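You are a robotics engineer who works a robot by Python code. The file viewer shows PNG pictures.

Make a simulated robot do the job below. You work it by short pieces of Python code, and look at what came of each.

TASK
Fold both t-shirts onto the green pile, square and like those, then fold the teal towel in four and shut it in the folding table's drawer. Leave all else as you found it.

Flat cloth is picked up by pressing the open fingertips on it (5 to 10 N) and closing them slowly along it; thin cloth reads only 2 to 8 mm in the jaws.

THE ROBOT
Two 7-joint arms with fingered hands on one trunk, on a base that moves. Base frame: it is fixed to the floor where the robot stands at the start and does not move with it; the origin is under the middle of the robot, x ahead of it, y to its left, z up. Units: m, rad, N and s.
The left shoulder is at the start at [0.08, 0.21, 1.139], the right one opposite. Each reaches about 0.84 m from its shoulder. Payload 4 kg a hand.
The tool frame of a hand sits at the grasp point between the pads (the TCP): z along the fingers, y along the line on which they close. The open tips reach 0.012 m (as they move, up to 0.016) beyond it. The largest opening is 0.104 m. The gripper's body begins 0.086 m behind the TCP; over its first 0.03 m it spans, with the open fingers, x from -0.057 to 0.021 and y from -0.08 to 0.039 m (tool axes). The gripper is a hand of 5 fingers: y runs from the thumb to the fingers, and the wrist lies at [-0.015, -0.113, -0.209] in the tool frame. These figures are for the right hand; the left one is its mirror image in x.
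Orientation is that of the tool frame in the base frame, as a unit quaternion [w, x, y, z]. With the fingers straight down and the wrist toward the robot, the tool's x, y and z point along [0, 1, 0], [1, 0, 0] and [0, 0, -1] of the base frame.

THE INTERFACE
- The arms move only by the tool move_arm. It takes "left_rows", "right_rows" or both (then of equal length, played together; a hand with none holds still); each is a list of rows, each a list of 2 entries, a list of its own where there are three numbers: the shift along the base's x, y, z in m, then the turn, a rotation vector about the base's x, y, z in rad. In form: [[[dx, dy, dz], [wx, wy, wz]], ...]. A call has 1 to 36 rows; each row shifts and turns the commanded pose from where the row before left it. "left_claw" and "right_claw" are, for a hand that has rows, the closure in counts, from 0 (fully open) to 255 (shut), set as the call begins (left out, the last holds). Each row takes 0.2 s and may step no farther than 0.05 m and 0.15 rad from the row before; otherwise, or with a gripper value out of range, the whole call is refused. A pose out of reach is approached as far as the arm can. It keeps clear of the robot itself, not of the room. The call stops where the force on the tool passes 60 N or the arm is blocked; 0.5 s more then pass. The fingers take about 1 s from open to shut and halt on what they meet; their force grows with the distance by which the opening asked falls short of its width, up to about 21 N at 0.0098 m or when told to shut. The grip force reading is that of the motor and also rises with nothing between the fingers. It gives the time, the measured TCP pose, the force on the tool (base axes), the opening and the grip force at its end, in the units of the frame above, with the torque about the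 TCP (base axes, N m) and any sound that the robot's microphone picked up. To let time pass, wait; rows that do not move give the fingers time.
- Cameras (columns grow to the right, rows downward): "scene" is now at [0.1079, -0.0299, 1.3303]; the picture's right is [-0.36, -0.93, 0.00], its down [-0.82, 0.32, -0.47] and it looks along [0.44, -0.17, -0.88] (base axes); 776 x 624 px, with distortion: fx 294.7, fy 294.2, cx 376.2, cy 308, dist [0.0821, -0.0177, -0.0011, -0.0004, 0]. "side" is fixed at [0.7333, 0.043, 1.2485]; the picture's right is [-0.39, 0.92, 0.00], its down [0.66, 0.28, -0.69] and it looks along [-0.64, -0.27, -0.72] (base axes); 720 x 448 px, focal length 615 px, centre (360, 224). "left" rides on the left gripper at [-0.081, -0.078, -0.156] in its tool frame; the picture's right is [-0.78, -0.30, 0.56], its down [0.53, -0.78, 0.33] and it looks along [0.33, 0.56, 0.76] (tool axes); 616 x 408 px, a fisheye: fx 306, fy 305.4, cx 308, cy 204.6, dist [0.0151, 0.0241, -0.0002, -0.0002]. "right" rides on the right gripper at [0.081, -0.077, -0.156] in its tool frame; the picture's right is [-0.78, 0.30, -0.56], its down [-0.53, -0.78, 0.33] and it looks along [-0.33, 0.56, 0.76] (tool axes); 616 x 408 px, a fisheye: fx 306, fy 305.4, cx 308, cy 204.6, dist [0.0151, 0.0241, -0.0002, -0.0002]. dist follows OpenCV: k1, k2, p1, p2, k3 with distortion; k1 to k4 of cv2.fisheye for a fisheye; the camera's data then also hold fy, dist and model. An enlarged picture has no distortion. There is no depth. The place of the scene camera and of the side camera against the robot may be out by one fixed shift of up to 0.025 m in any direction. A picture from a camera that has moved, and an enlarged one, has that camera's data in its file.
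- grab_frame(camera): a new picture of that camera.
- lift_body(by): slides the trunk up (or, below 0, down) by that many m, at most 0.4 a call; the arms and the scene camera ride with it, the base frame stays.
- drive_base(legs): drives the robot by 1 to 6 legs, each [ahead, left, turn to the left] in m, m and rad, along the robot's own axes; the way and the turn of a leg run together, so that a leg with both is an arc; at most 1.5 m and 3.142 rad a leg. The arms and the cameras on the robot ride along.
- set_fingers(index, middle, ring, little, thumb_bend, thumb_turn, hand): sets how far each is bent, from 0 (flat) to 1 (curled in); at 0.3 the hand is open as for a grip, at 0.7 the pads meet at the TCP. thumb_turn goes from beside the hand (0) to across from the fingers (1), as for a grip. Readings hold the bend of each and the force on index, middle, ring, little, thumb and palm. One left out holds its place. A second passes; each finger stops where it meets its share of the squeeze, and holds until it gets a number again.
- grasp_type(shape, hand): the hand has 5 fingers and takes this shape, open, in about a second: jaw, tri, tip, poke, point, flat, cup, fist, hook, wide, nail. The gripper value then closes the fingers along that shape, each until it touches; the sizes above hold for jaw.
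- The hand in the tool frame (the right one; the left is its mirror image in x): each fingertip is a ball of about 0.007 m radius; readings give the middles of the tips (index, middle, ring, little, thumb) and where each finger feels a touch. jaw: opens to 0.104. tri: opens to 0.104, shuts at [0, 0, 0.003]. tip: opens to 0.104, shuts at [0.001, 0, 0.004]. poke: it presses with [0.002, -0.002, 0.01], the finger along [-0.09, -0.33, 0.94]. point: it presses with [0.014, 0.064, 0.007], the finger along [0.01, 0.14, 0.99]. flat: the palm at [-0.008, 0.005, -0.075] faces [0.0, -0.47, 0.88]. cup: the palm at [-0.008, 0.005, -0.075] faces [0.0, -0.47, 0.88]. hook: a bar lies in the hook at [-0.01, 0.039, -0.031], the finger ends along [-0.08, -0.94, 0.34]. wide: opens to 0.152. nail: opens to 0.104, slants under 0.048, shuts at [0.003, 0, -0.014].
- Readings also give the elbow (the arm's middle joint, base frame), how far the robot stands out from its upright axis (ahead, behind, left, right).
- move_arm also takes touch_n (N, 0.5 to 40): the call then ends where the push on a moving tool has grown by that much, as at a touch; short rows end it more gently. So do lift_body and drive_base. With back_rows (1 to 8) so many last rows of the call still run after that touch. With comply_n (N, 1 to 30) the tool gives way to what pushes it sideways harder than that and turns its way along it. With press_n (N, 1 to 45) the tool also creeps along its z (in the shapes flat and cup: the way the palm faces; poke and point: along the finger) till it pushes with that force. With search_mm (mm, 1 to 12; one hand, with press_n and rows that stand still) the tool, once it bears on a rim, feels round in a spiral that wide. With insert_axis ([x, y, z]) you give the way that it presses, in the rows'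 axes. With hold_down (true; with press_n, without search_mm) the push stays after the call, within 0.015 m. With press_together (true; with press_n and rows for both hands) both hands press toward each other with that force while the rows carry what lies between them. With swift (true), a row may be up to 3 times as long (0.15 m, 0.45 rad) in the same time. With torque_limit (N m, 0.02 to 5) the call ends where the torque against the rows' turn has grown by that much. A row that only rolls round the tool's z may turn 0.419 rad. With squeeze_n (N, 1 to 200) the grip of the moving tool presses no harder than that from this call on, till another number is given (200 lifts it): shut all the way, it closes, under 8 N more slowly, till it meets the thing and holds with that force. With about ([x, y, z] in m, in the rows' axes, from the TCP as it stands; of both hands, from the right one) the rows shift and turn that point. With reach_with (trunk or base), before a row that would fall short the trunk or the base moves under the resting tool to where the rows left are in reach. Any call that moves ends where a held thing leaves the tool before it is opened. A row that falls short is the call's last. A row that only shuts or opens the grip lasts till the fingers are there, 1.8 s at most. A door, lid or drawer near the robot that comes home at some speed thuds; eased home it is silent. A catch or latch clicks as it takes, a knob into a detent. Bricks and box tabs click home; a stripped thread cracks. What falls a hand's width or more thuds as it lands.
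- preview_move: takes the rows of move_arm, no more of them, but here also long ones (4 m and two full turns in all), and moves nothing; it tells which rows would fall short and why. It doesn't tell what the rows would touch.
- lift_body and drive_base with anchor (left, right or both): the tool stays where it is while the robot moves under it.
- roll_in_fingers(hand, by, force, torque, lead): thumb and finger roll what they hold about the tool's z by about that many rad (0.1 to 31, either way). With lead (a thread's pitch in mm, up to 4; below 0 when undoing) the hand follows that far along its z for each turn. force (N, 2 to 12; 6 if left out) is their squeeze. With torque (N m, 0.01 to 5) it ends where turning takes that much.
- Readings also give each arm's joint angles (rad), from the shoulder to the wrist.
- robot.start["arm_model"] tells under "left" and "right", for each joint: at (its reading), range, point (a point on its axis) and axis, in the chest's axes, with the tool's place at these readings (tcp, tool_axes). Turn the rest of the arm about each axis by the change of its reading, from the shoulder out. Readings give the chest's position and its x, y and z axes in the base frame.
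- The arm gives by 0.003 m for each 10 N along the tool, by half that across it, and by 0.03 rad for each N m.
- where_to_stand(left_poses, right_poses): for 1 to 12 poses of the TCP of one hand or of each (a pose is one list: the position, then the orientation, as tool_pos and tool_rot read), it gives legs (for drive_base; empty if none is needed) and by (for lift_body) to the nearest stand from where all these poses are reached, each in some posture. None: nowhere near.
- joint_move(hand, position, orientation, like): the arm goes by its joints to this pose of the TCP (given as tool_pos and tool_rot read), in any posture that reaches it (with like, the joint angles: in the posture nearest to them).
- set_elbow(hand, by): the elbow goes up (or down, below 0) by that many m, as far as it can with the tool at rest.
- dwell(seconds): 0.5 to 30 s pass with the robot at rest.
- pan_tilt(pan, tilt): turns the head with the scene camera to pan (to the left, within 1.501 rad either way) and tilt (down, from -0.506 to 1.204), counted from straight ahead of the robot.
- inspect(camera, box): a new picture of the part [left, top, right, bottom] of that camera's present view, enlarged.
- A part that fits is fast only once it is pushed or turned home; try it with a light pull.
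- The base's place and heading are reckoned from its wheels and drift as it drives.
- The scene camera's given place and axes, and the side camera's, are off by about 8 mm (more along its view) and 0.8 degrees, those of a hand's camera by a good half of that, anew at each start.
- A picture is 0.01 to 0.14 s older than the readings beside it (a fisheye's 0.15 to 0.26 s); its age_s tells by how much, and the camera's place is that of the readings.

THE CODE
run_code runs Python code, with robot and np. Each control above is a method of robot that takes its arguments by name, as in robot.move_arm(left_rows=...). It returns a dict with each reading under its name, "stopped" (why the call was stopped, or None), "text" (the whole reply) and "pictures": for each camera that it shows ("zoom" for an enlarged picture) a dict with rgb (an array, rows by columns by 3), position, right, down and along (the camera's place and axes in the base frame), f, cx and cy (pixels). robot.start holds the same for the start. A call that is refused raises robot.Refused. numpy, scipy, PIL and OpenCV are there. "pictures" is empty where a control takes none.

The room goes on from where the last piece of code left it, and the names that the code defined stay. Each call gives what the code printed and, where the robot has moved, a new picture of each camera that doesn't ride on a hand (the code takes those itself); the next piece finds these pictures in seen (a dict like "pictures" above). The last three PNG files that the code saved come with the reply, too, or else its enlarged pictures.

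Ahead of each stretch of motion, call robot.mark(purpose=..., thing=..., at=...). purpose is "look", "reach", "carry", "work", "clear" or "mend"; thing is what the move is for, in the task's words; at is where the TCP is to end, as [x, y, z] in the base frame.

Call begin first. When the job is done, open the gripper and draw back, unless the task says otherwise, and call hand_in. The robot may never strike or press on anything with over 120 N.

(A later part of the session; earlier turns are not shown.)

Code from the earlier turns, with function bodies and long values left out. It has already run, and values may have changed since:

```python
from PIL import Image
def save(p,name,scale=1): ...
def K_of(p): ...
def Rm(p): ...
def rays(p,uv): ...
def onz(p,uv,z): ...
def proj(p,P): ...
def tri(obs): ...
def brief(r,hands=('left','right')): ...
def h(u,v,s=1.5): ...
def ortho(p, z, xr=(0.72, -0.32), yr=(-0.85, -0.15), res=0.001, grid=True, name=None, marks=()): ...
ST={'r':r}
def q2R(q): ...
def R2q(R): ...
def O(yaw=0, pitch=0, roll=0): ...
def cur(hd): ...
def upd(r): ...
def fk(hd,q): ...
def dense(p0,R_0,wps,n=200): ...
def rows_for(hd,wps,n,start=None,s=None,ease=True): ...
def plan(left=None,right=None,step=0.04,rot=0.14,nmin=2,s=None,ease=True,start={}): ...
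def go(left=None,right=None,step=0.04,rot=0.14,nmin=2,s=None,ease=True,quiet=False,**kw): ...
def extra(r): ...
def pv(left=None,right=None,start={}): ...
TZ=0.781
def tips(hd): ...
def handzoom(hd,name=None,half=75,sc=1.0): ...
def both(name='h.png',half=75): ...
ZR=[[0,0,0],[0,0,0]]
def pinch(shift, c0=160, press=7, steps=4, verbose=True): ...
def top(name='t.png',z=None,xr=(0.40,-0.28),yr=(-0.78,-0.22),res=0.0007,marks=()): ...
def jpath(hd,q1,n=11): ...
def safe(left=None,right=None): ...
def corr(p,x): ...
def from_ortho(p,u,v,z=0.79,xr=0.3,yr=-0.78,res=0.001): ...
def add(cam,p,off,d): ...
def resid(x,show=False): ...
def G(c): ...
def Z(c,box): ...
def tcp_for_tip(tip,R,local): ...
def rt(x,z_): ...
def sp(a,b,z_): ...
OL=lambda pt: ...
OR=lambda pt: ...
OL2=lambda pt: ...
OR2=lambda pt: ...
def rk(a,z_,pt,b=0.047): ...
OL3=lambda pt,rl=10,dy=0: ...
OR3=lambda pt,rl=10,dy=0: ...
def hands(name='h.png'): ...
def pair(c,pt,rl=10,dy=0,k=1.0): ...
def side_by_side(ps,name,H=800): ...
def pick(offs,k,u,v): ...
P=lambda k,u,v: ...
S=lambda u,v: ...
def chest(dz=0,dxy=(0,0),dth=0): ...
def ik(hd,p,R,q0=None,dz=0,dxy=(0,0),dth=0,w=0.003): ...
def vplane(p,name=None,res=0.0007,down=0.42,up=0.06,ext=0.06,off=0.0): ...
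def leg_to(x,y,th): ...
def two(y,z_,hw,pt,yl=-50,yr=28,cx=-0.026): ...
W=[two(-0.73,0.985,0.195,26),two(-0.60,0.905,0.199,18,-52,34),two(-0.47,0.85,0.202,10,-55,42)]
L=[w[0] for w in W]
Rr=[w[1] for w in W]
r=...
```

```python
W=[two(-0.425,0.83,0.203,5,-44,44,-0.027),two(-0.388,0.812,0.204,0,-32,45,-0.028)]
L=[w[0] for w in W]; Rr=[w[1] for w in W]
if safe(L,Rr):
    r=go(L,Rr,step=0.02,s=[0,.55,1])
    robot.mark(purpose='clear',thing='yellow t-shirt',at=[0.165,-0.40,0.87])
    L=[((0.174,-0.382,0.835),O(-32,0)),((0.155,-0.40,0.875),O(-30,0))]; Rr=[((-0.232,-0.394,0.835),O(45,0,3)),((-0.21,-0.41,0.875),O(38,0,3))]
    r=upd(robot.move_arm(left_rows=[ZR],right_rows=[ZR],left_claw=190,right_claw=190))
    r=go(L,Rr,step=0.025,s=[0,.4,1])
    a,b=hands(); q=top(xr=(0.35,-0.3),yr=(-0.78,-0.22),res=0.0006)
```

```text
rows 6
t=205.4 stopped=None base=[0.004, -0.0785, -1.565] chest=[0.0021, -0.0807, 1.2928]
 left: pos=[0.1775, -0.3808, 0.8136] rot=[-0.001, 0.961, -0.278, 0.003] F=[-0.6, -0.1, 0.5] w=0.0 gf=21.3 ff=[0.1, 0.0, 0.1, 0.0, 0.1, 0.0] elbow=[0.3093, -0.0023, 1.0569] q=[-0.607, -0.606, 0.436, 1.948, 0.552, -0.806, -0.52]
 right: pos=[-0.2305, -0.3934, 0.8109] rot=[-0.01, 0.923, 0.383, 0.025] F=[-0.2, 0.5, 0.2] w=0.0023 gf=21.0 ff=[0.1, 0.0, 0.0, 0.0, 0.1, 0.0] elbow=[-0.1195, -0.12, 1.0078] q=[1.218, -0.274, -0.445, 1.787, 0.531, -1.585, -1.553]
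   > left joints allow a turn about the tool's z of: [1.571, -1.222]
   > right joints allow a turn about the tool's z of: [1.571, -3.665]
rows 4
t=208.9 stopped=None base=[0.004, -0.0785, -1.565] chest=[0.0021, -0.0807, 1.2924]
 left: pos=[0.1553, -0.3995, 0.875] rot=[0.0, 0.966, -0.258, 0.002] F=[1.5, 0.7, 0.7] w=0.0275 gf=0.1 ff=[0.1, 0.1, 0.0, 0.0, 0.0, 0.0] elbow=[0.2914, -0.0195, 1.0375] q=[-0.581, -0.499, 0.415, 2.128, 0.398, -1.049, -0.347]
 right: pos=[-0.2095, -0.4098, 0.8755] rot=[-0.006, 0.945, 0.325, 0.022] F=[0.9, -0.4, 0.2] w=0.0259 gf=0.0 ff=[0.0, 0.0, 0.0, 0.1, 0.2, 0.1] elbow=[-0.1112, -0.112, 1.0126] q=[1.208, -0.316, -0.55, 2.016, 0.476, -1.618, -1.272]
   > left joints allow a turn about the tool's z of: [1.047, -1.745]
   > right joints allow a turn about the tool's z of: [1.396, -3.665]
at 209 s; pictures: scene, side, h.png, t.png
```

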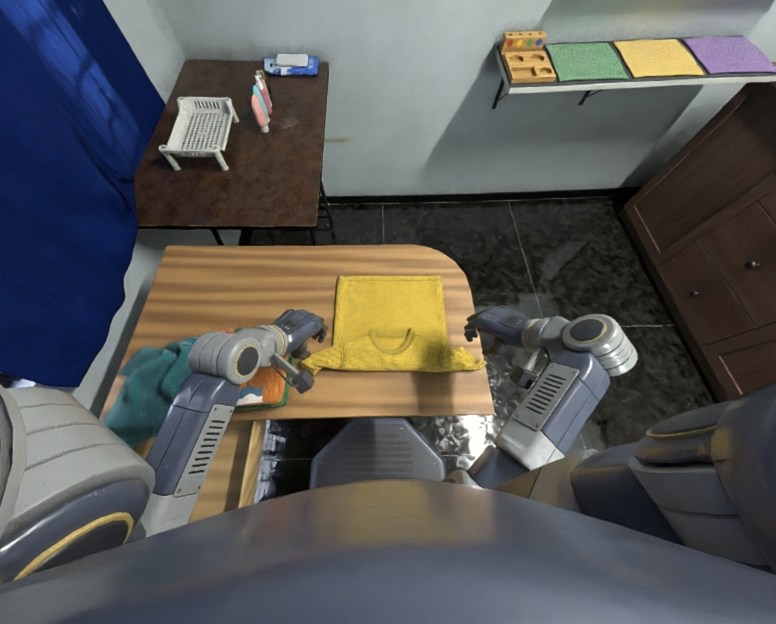

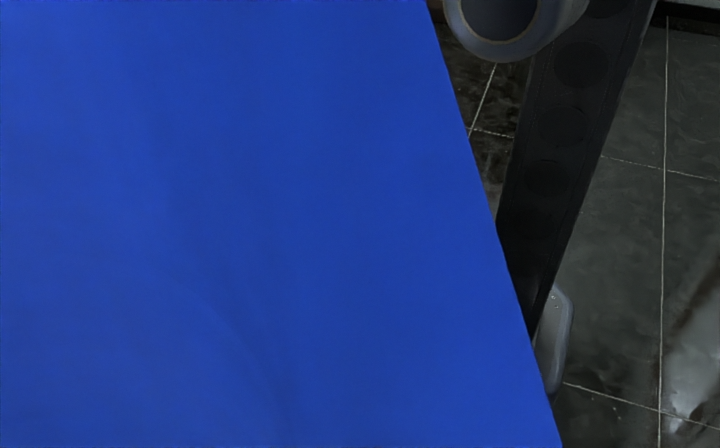

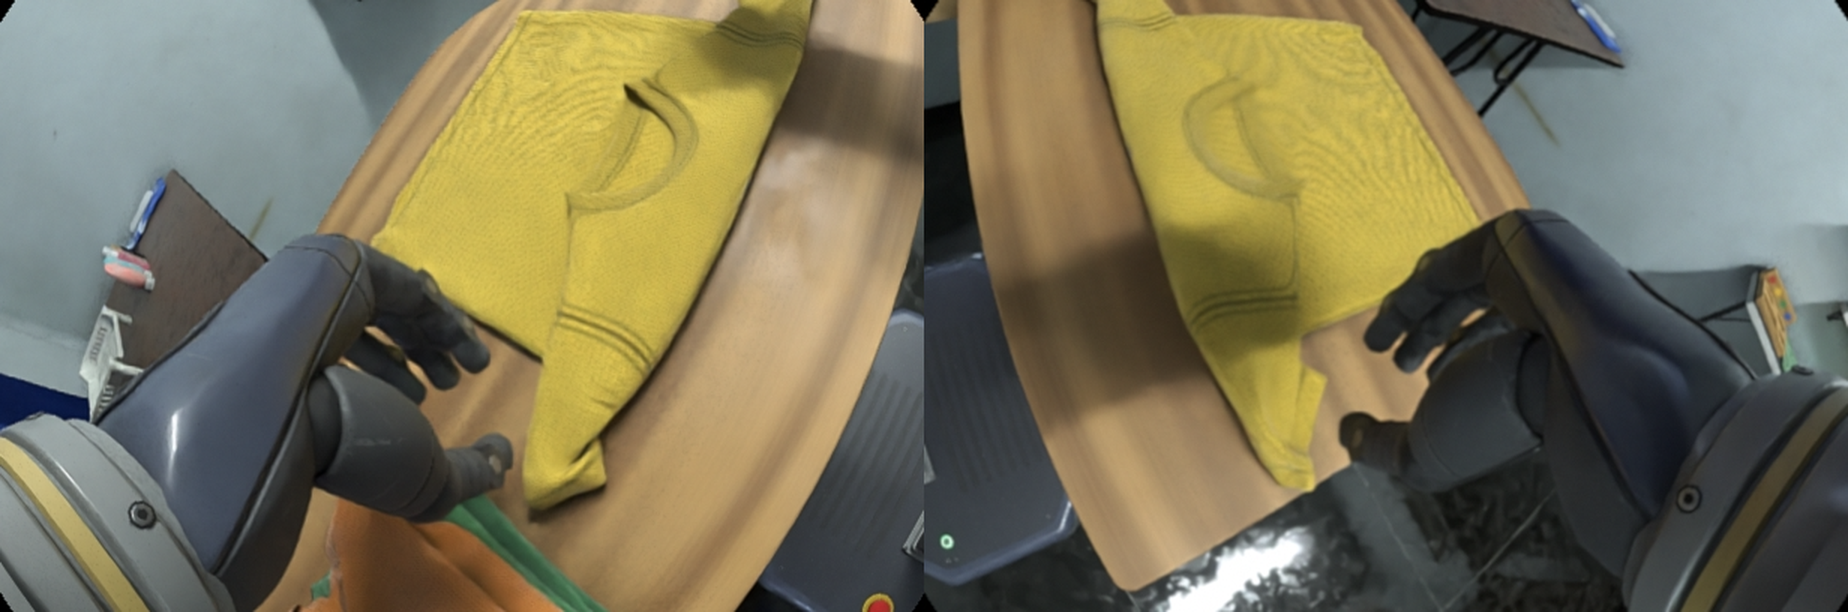

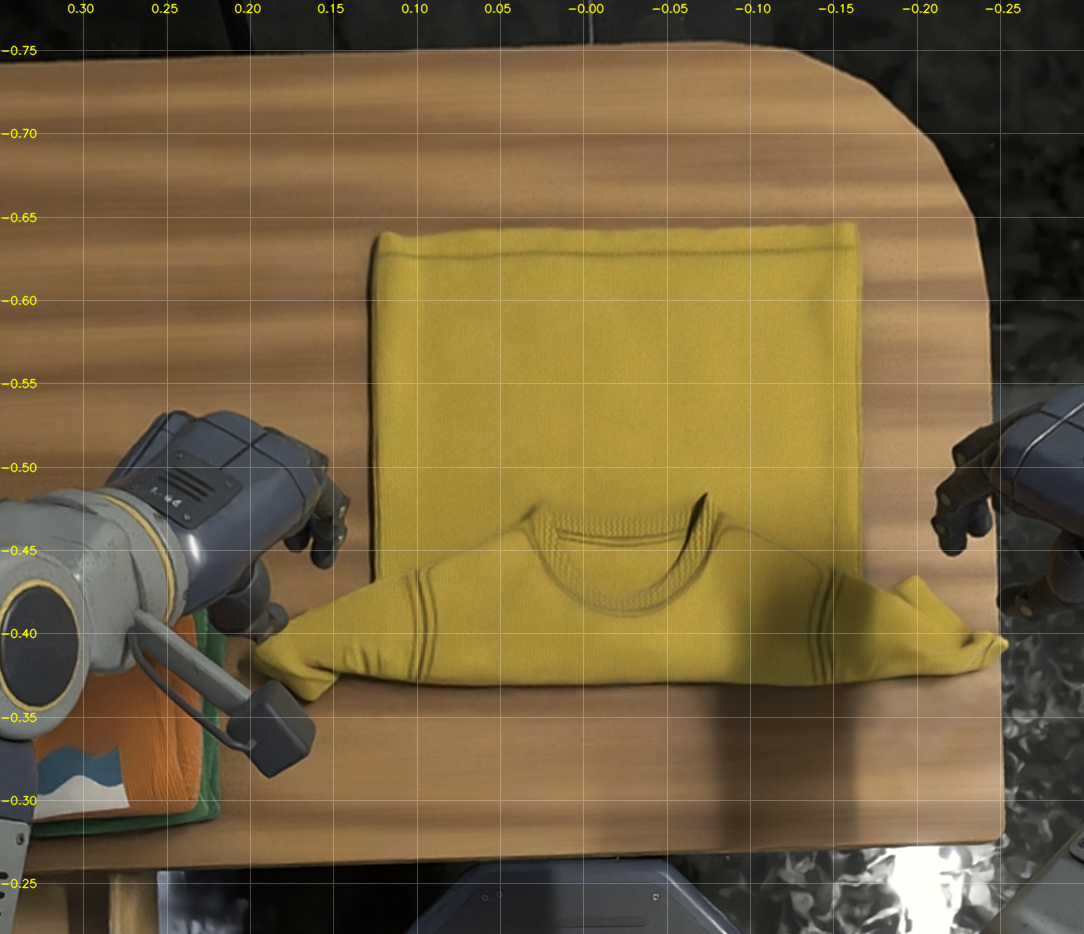

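```python
za=Z('left',[330,20,530,250]); zb=Z('right',[120,20,320,250]); o=side_by_side([za,zb],'a.png',900); print(o)
rows_=[]
for zz in (0.787,0.80):
    rows_.append(np.hstack([ortho(p_,zz,xr=(0.21,-0.27),yr=(-0.52,-0.33),res=0.0008,grid=True) for p_ in (a,q,b)]))
Image.fromarray(np.vstack(rows_)).save('b.png')
c=proj(a,[(0.16,-0.385,0.79)])[0]; zc=Z('left',[c[0]-50,c[1]-55,c[0]+50,c[1]+45]); c=proj(b,[(-0.21,-0.40,0.79)])[0]; zd=Z('right',[c[0]-50,c[1]-55,c[0]+50,c[1]+45]); side_by_side([zc,zd],'c.png',700)
```

```text
[(0, 1.4610389610389611), (900, 1.4610389610389611)]
at 209 s; pictures: a.png, b.png, c.png
```

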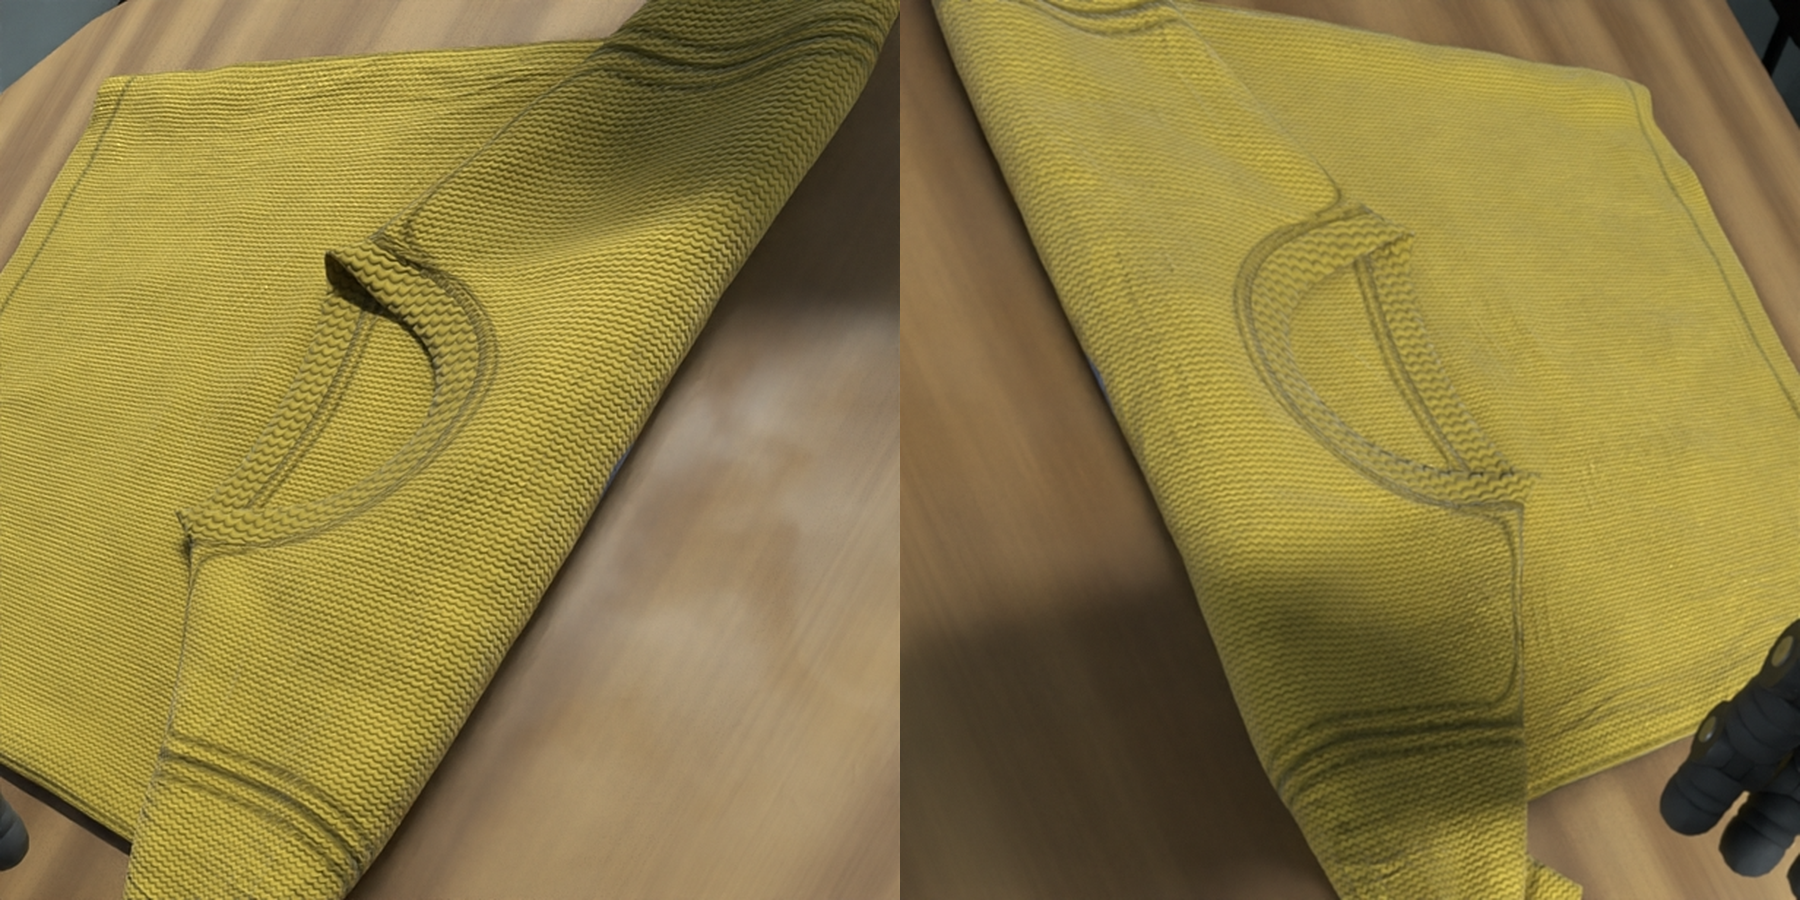

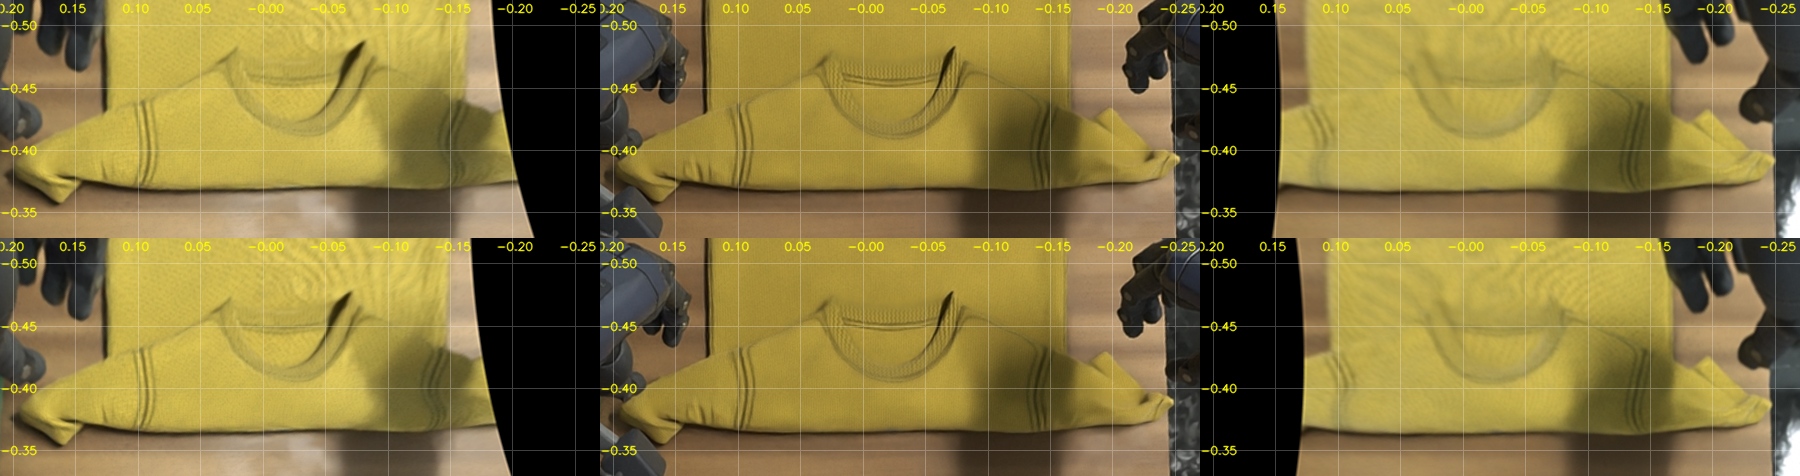

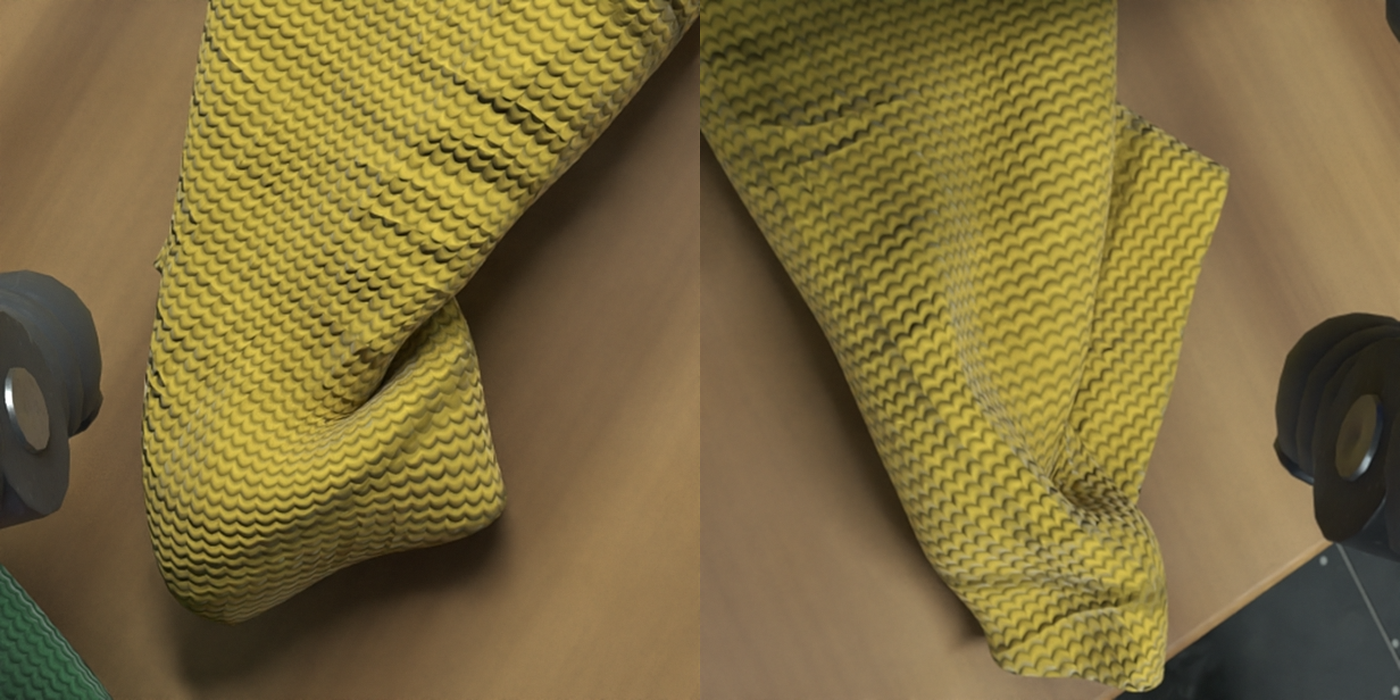

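```python
def SO(x,y,z=TZ+0.003): return (q,proj(q,[(x,y,z)])[0])
def tp(u,v,xr=0.35,yr=-0.78,res=0.0006): return SO(xr-u*res,yr+v*res)
P=lambda k,u,v: (([za,zb][k]),pick(o,k,u,v))
for n_,ob in dict(tipR=[P(0,328,253),P(1,1540,475),tp(707,492)],tipL=[P(0,178,512),P(1,1412,237),tp(541,501)],neckL=[P(0,188,555),P(1,1362,206),tp(528,517)],neckR=[P(0,373,238),P(1,1522,507),tp(722,513)],
   armR=[P(0,606,48),P(1,1522,718),tp(836,568)],armL=[P(0,165,750),tp(414,571)],ribbot=[P(0,440,390),P(1,1297,385),tp(615,592)],hemR=[P(0,100,78),tp(855,223)],hemL=[P(1,1648,88),tp(378,233)]).items():
    X,e=tri(ob); print(n_,X.round(4),np.round(e,3))
```

```text
tipR [-0.0719 -0.4777  0.7986] [0.    0.001 0.001]
tipL [ 0.0246 -0.4762  0.7943] [0.001 0.001 0.001]
neckL [ 0.0351 -0.465   0.7939] [0.002 0.001 0.002]
neckR [-0.0807 -0.4672  0.796 ] [0.    0.001 0.001]
armR [-0.1468 -0.4332  0.7971] [0.002 0.001 0.002]
armL [ 0.0978 -0.4282  0.8065] [0.001 0.001]
ribbot [-0.026  -0.4184  0.7957] [0.005 0.005 0.008]
hemR [-0.1597 -0.6432  0.792 ] [0.002 0.002]
hemL [ 0.1223 -0.6403  0.7859] [0.001 0.001]
at 209 s; pictures: none, as the robot has not moved
```

```python
OLs=lambda pt: O(-13,pt,-11); ORs=lambda pt: O(15,pt,11)
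def sc(y,z_,pt,ly=0.0285):
    return (tcp_for_tip((0.056,y,z_),OLs(pt),[0.011,ly,0.0035]),OLs(pt)),(tcp_for_tip((-0.103,y-0.003,z_),ORs(pt),[-0.011,ly,0.0035]),ORs(pt))
W=[sc(-0.48,0.85,-12),sc(-0.489,0.81,-21),sc(-0.485,0.7935,-23)]
W2=[sc(-0.457,0.793,-23)]
W3=[sc(-0.39,0.87,0,0.008),sc(-0.29,0.81,20,0.008)]
robot.mark(purpose='reach',thing='yellow t-shirt',at=list(W2[0][1][0]))
if safe([w[0] for w in W+W2+W3],[w[1] for w in W+W2+W3]):
    r=go([w[0] for w in W],[w[1] for w in W],s=[0,.6,.85,1],step=0.03,left_claw=150,right_claw=150)
    r=go([w[0] for w in W2],[w[1] for w in W2],step=0.008)
    hl,hr=both(half=110); print(tips('left').round(3),tips('right').round(3)); q=top(xr=(0.25,-0.3),yr=(-0.7,-0.22),res=0.0007)
```

```text
rows 9
t=211.5 stopped=None base=[0.004, -0.0785, -1.565] chest=[0.0012, -0.083, 1.2946]
 left: pos=[0.0514, -0.4592, 0.8094] rot=[-0.208, 0.971, -0.095, -0.072] F=[-0.7, -0.2, 0.2] w=0.0419 gf=0.1 ff=[0.0, 0.0, 0.0, 0.0, 0.0, 0.0] elbow=[0.206, -0.1641, 0.9923] q=[-0.571, 0.098, 0.243, 1.569, 0.113, -1.398, 0.18]
 right: pos=[-0.1003, -0.4613, 0.8096] rot=[-0.208, 0.97, 0.108, 0.068] F=[0.4, -0.6, 0.8] w=0.0414 gf=0.1 ff=[0.0, 0.1, 0.1, 0.1, 0.1, 0.0] elbow=[-0.1312, -0.1531, 1.0023] q=[1.735, -0.253, -1.663, 1.611, -0.021, -1.447, -0.248]
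   > left joints allow a turn about the tool's z of: [2.269, -2.443]
   > right joints allow a turn about the tool's z of: [1.222, -0.175]
rows 5
t=212.9 stopped=None base=[0.004, -0.0785, -1.565] chest=[0.0019, -0.0812, 1.2941]
 left: pos=[0.0512, -0.4322, 0.8099] rot=[-0.207, 0.971, -0.09, -0.073] F=[0.1, 0.6, -0.3] w=0.0419 gf=0.1 ff=[0.0, 0.1, 0.0, 0.1, 0.0, 0.1] elbow=[0.221, -0.1406, 0.9938] q=[-0.597, 0.009, 0.216, 1.655, 0.119, -1.388, 0.243]
 right: pos=[-0.0986, -0.4343, 0.808] rot=[-0.209, 0.97, 0.108, 0.069] F=[-0.5, 0.2, -0.8] w=0.0414 gf=0.1 ff=[0.0, 0.0, 0.0, 0.1, 0.0, 0.0] elbow=[-0.148, -0.1258, 0.999] q=[1.302, -0.199, -1.297, 1.693, 0.028, -1.435, -0.185]
   > left joints allow a turn about the tool's z of: [3.142, -2.967]
   > right joints allow a turn about the tool's z of: [1.571, -3.142]
[[ 0.039 -0.456  0.795]
 [ 0.055 -0.457  0.793]
 [ 0.072 -0.461  0.793]
 [ 0.088 -0.471  0.801]
 [ 0.057 -0.405  0.819]] [[-0.085 -0.456  0.795]
 [-0.102 -0.459  0.791]
 [-0.118 -0.465  0.792]
 [-0.135 -0.475  0.799]
 [-0.105 -0.407  0.816]]
at 213 s; pictures: scene, side, h.png, t.png
```

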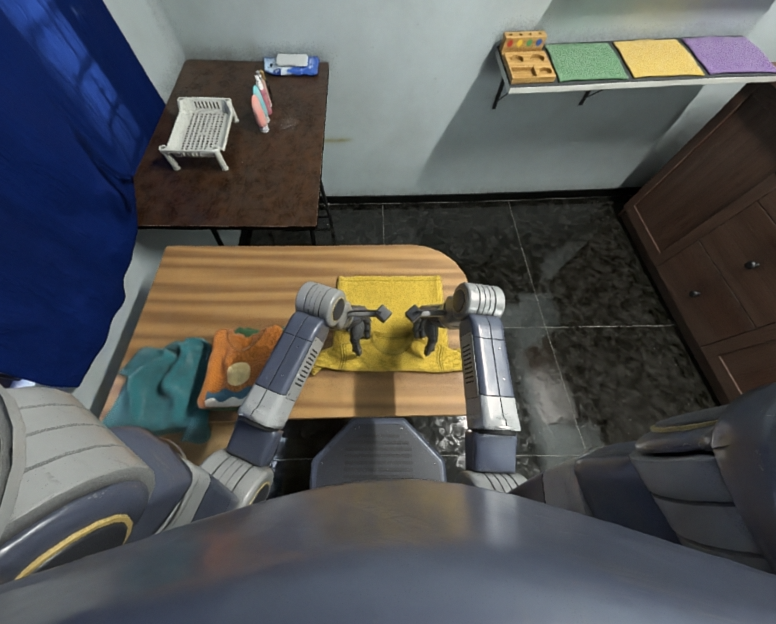

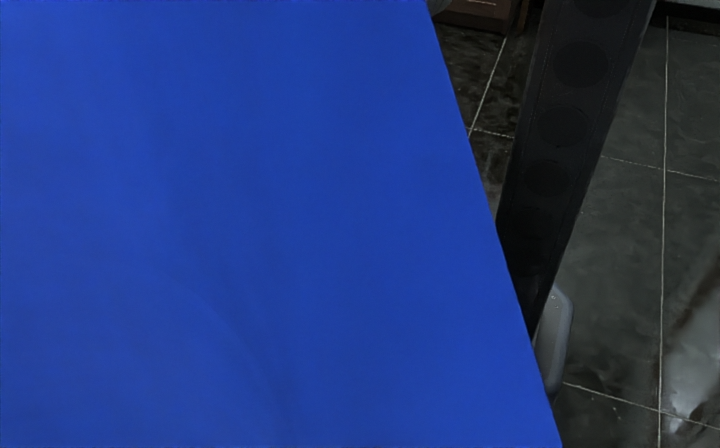

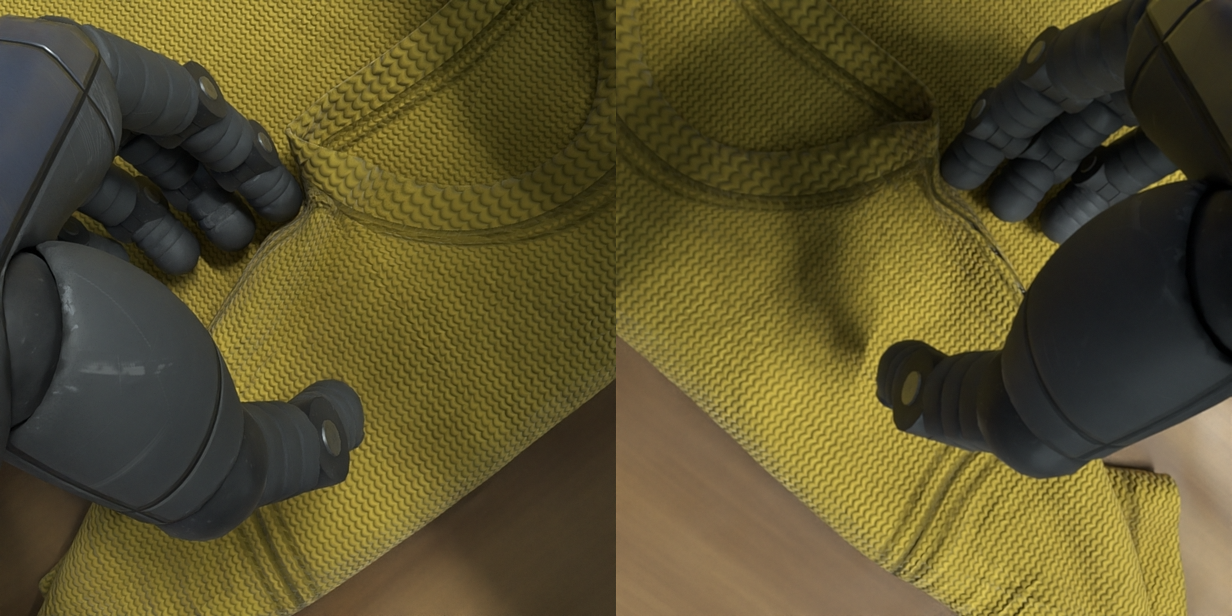

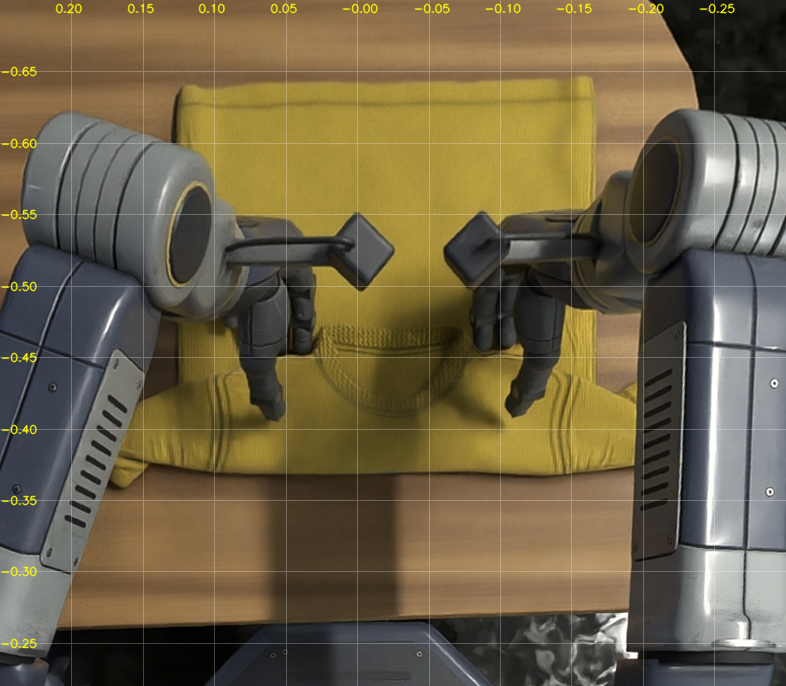

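```python
robot.mark(purpose='work',thing='yellow t-shirt',at=[-0.10,-0.30,0.81])
W=[sc(-0.452,0.7925,-8)]
r=go([w[0] for w in W],[w[1] for w in W],rot=0.1,quiet=True)
for c_ in (205,255):
    rw=[[[0,0.003,0],[0,0,0]],[[0,0.001,0],[0,0,0]]]
    r=upd(robot.move_arm(left_rows=rw,right_rows=rw,left_claw=c_,right_claw=c_))
brief(r); hl,hr=both('a.png',half=90)
pL,pR=cur('left')[0],cur('right')[0]
L=[(pL+[0,0.012,0.025],OLs(-4)),(pL+[0,0.04,0.045],OLs(3))]; Rr=[(pR+[0,0.012,0.025],ORs(-4)),(pR+[0,0.04,0.045],ORs(3))]
r=go(L,Rr,step=0.016,s=[0,.45,1]); a,b=hands(); q=top(xr=(0.25,-0.3),yr=(-0.7,-0.22),res=0.0007)
```

```text
> left joints allow a turn about the tool's z of: [3.491, -1.745]
   > right joints allow a turn about the tool's z of: [0.0, -3.491]
t=215.9 stopped=stopped in row 1 (right hand): the held thing left the tool; the commanded pose is now the measured one base=[0.004, -0.0785, -1.565] chest=[0.0016, -0.0808, 1.2941]
 left: pos=[0.052, -0.4187, 0.802] rot=[-0.083, 0.987, -0.104, -0.086] F=[0.3, 0.0, 0.3] w=0.0129 gf=3.7 ff=[0.0, 0.0, 0.0, 0.0, 0.0, 0.1] elbow=[0.2648, -0.0851, 1.0078] q=[-0.634, -0.239, 0.145, 1.78, 0.061, -1.012, 0.328]
 right: pos=[-0.1001, -0.4213, 0.8025] rot=[-0.084, 0.985, 0.124, 0.082] F=[-0.2, 0.2, 0.3] w=0.0201 gf=0.1 ff=[0.0, 0.0, 0.1, 0.0, 0.1, 0.0] elbow=[-0.08, -0.0699, 1.0388] q=[1.038, -0.497, -0.761, 1.822, 0.094, -1.124, -0.604]
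rows 5
t=217.7 stopped=stopped in row 4 (left hand): the held thing left the tool; the commanded pose is now the measured one base=[0.004, -0.0784, -1.565] chest=[0.0018, -0.0826, 1.2927]
 left: pos=[0.053, -0.4128, 0.8204] rot=[-0.054, 0.989, -0.105, -0.092] F=[0.4, -0.3, -0.7] w=0.0208 gf=0.0 ff=[0.0, 0.0, 0.0, 0.1, 0.0, 0.0] elbow=[0.2749, -0.0669, 1.0138] q=[-0.641, -0.305, 0.122, 1.873, 0.033, -0.983, 0.368]
 right: pos=[-0.0996, -0.4154, 0.8212] rot=[-0.056, 0.987, 0.125, 0.086] F=[-0.4, -0.4, 0.2] w=0.0203 gf=0.1 ff=[0.0, 0.0, 0.1, 0.1, 0.1, 0.0] elbow=[-0.1358, -0.0362, 1.0262] q=[0.593, -0.435, -0.496, 1.911, 0.187, -1.075, -0.417]
   > left joints allow a turn about the tool's z of: [2.094, -1.571]
   > right joints allow a turn about the tool's z of: [0.0, -3.665]
   > stopped in row 4 (left hand): the held thing left the tool; the commanded pose is now the measured one
at 218 s; pictures: scene, side, a.png, h.png, t.png
```

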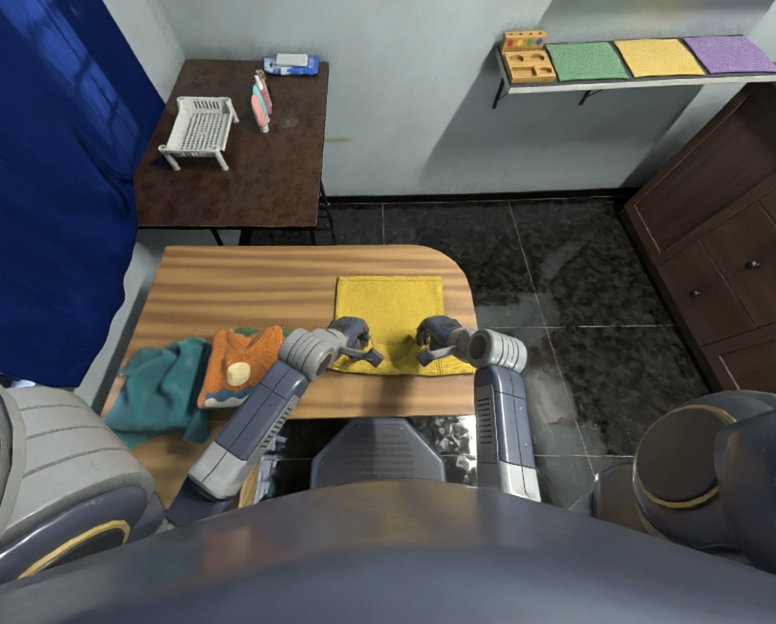

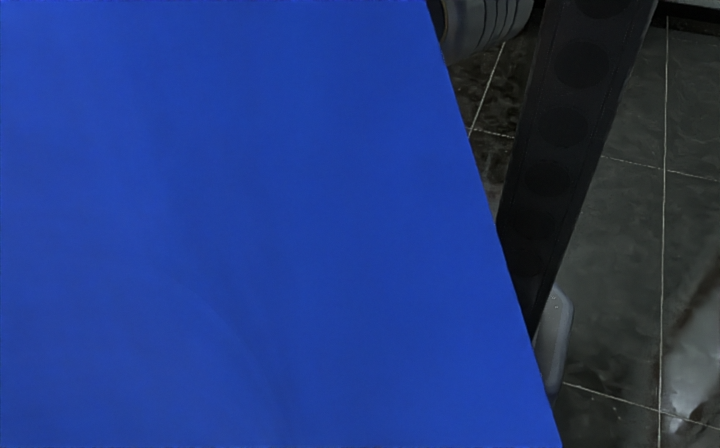

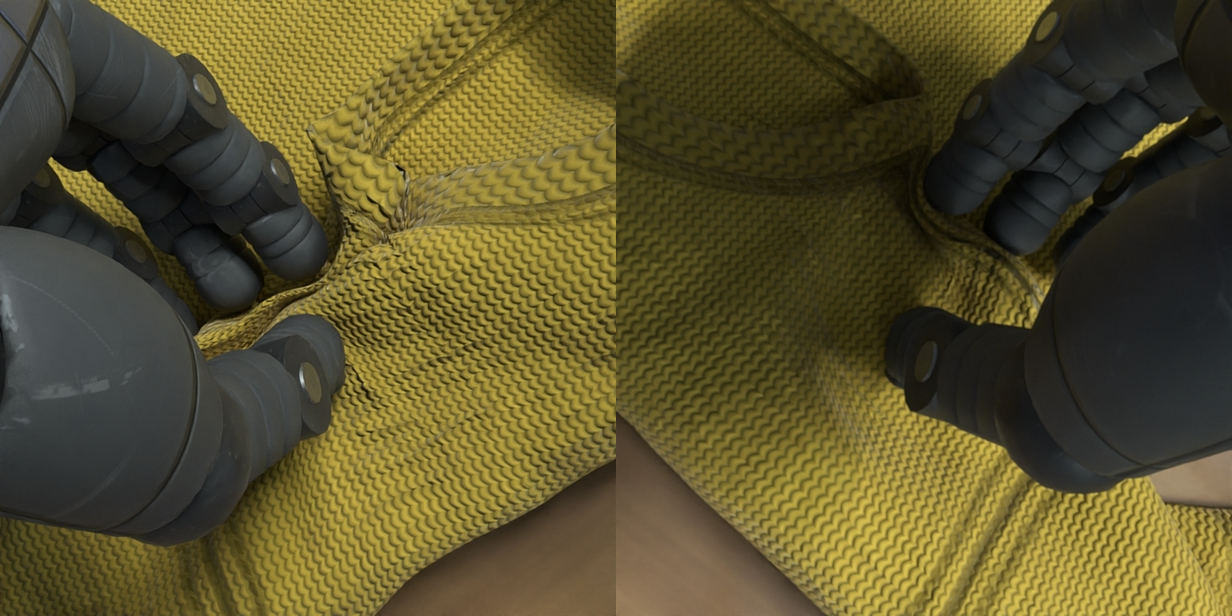

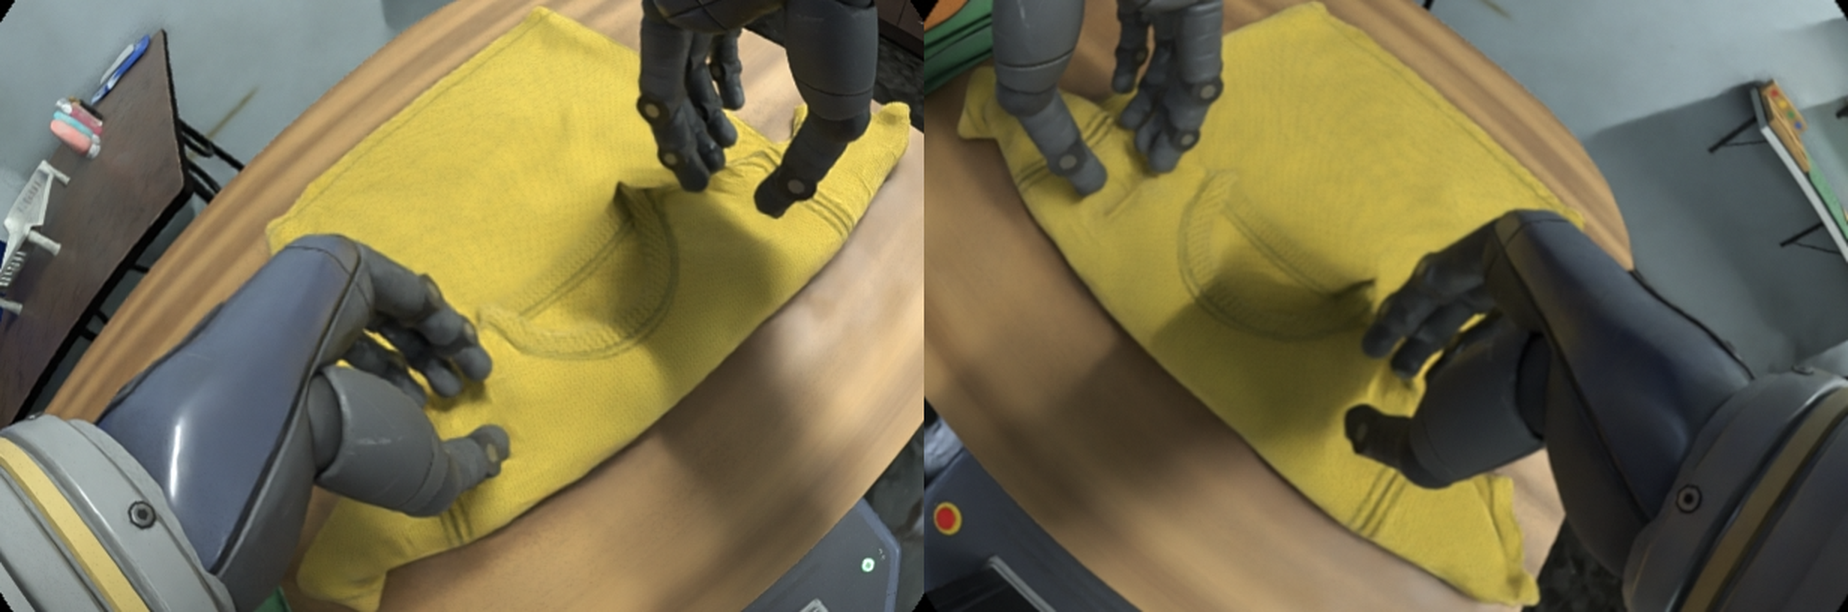

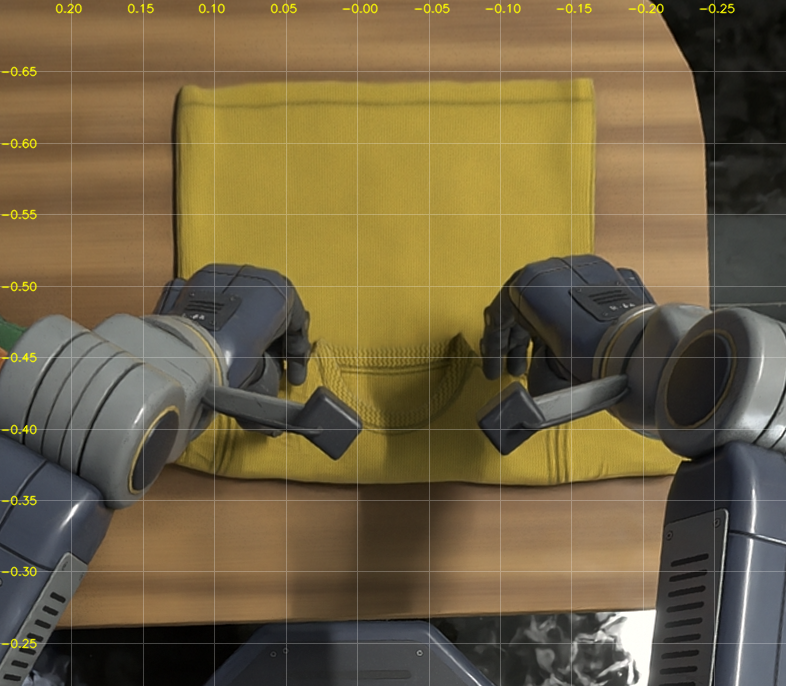

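```python
def claw(target,rows=None,**kw):
    # shut/open, repeating when the call is cut short by a false 'thing left the tool'
    for k in range(3):
        args={}
        for hd,c_ in target.items(): args[hd+'_rows']=(rows[hd] if rows and k==0 else [ZR]); args[hd+'_claw']=int(c_)
        r=upd(robot.move_arm(**args,**kw))
        if not (r['stopped'] and 'held thing left' in r['stopped']): break
        print('repeat:',r['stopped'])
    return r
robot.mark(purpose='mend',thing='yellow t-shirt',at=[-0.10,-0.41,0.801])
W=[sc(-0.463,0.808,-10),sc(-0.46,0.793,-11),sc(-0.443,0.7925,-9)]
r=go([w[0] for w in W],[w[1] for w in W],step=0.01,s=[0,.35,.65,1],left_claw=150,right_claw=150,quiet=True); print(r['stopped'])
rw=[[[0,0.002,0],[0,0,0]]]*3
r=claw({'left':255,'right':255},{'left':rw,'right':rw}); brief(r)
hl,hr=both('a.png',half=90)
```

```text
> left joints allow a turn about the tool's z of: [3.665, -1.745]
   > right joints allow a turn about the tool's z of: [0.175, -3.491]
None
t=220.8 stopped=None base=[0.004, -0.0785, -1.565] chest=[0.0023, -0.0813, 1.2927]
 left: pos=[0.0503, -0.4055, 0.8033] rot=[-0.09, 0.987, -0.105, -0.084] F=[0.0, 0.9, -1.0] w=0.0233 gf=0.0 ff=[0.0, 0.0, 0.0, 0.1, 0.0, 0.0] elbow=[0.27, -0.0753, 1.0088] q=[-0.637, -0.265, 0.122, 1.81, 0.047, -1.031, 0.354]
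 right: pos=[-0.101, -0.4092, 0.8033] rot=[-0.093, 0.985, 0.122, 0.085] F=[-0.2, 0.1, 0.7] w=0.0185 gf=0.1 ff=[0.1, 0.0, 0.1, 0.0, 0.0, 0.0] elbow=[-0.1443, -0.0491, 1.0231] q=[0.593, -0.391, -0.513, 1.847, 0.159, -1.11, -0.368]
at 222 s; pictures: scene, side, a.png
```

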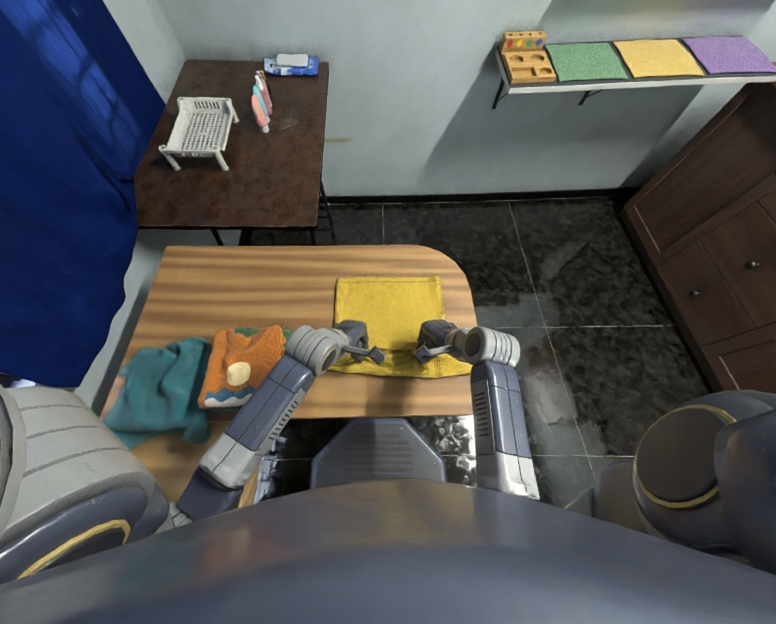

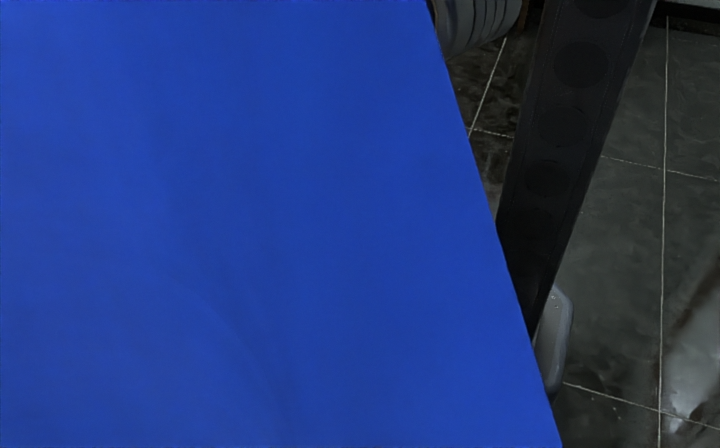

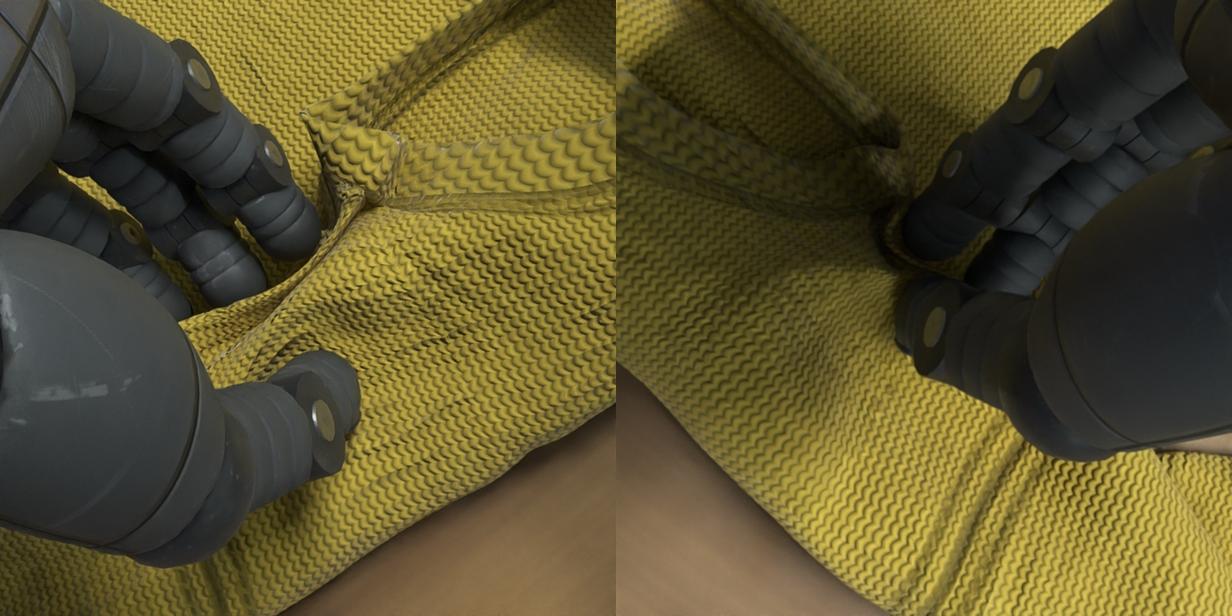

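```python
import inspect as _i
robot.mark(purpose="reach", thing="yellow t-shirt", at=[-0.101,-0.409,0.803])
r=claw({'left':255,'right':255})
print(ST['r']['text'][:1500])
both('b.png')
```

```text
<lambda> (pt)
<lambda> (pt, rl=10, dy=0)
clock: 223.1
left_tool_pos: [0.0502, -0.4055, 0.8034]
left_tool_rot: [-0.09, 0.987, -0.105, -0.084]
left_force: [-0.9, -0.5, 0.3]
left_mean force: [0.13, 0.01, 0.36]
left_moment: [-0.03, 0.03, 0.02]
left_width: 0.0
left_grasp_force: 20.7
left_shape: jaw
left_bend: [0.68, 0.71, 0.72, 0.72, 0.7, 1.0]
left_finger forces: [0.1, 0.1, 0.0, 0.1, 0.0, 0.0]
left_fingertips: [[-0.0018, 0.0069, 0.0049], [0.0106, 0.0021, 0.0046], [0.0267, -0.0007, -0.0001], [0.0431, 0.002, -0.0126], [-0.0005, -0.0086, 0.0042]]
left_joint angles: [-0.635, -0.264, 0.124, 1.81, 0.047, -1.031, 0.353]
left_elbow: [0.2669, -0.0777, 1.0087]
right_tool_pos: [-0.1009, -0.4089, 0.803]
right_tool_rot: [-0.093, 0.985, 0.122, 0.085]
right_force: [-0.3, 0.2, -0.6]
right_mean force: [-0.13, -0.13, 0.09]
right_moment: [0.0, 0.02, 0.02]
right_width: 0.0001
right_grasp_force: 20.7
right_shape: jaw
right_bend: [0.69, 0.71, 0.72, 0.72, 0.7, 1.0]
right_finger forces: [0.1, 0.1, 0.0, 0.1, 0.1, 0.0]
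right_fingertips: [[0.0061, 0.0031, 0.0038], [-0.0097, 0.0015, 0.0047], [-0.0283, 0.0006, 0.0002], [-0.0429, 0.0018, -0.0119], [0.0013, -0.0047, 0.0016]]
right_joint angles: [0.593, -0.393, -0.513, 1.845, 0.159, -1.108, -0.37]
right_elbow: [-0.1443, -0.0491, 1.0231]
left joints allow a turn about the tool's z of: [3.665, -1.745]
right joints allow a turn about the tool's z of: [0.0, -3.491]
trunk travel left (down, up): [-0.669, 0.171]
robot x, y, heading: [0.004, -0.0785, -1.565]
stands out: [0.391, 0.27, 0.331, 0.3]
chest positio
at 223 s; pictures: scene, side, b.png
```

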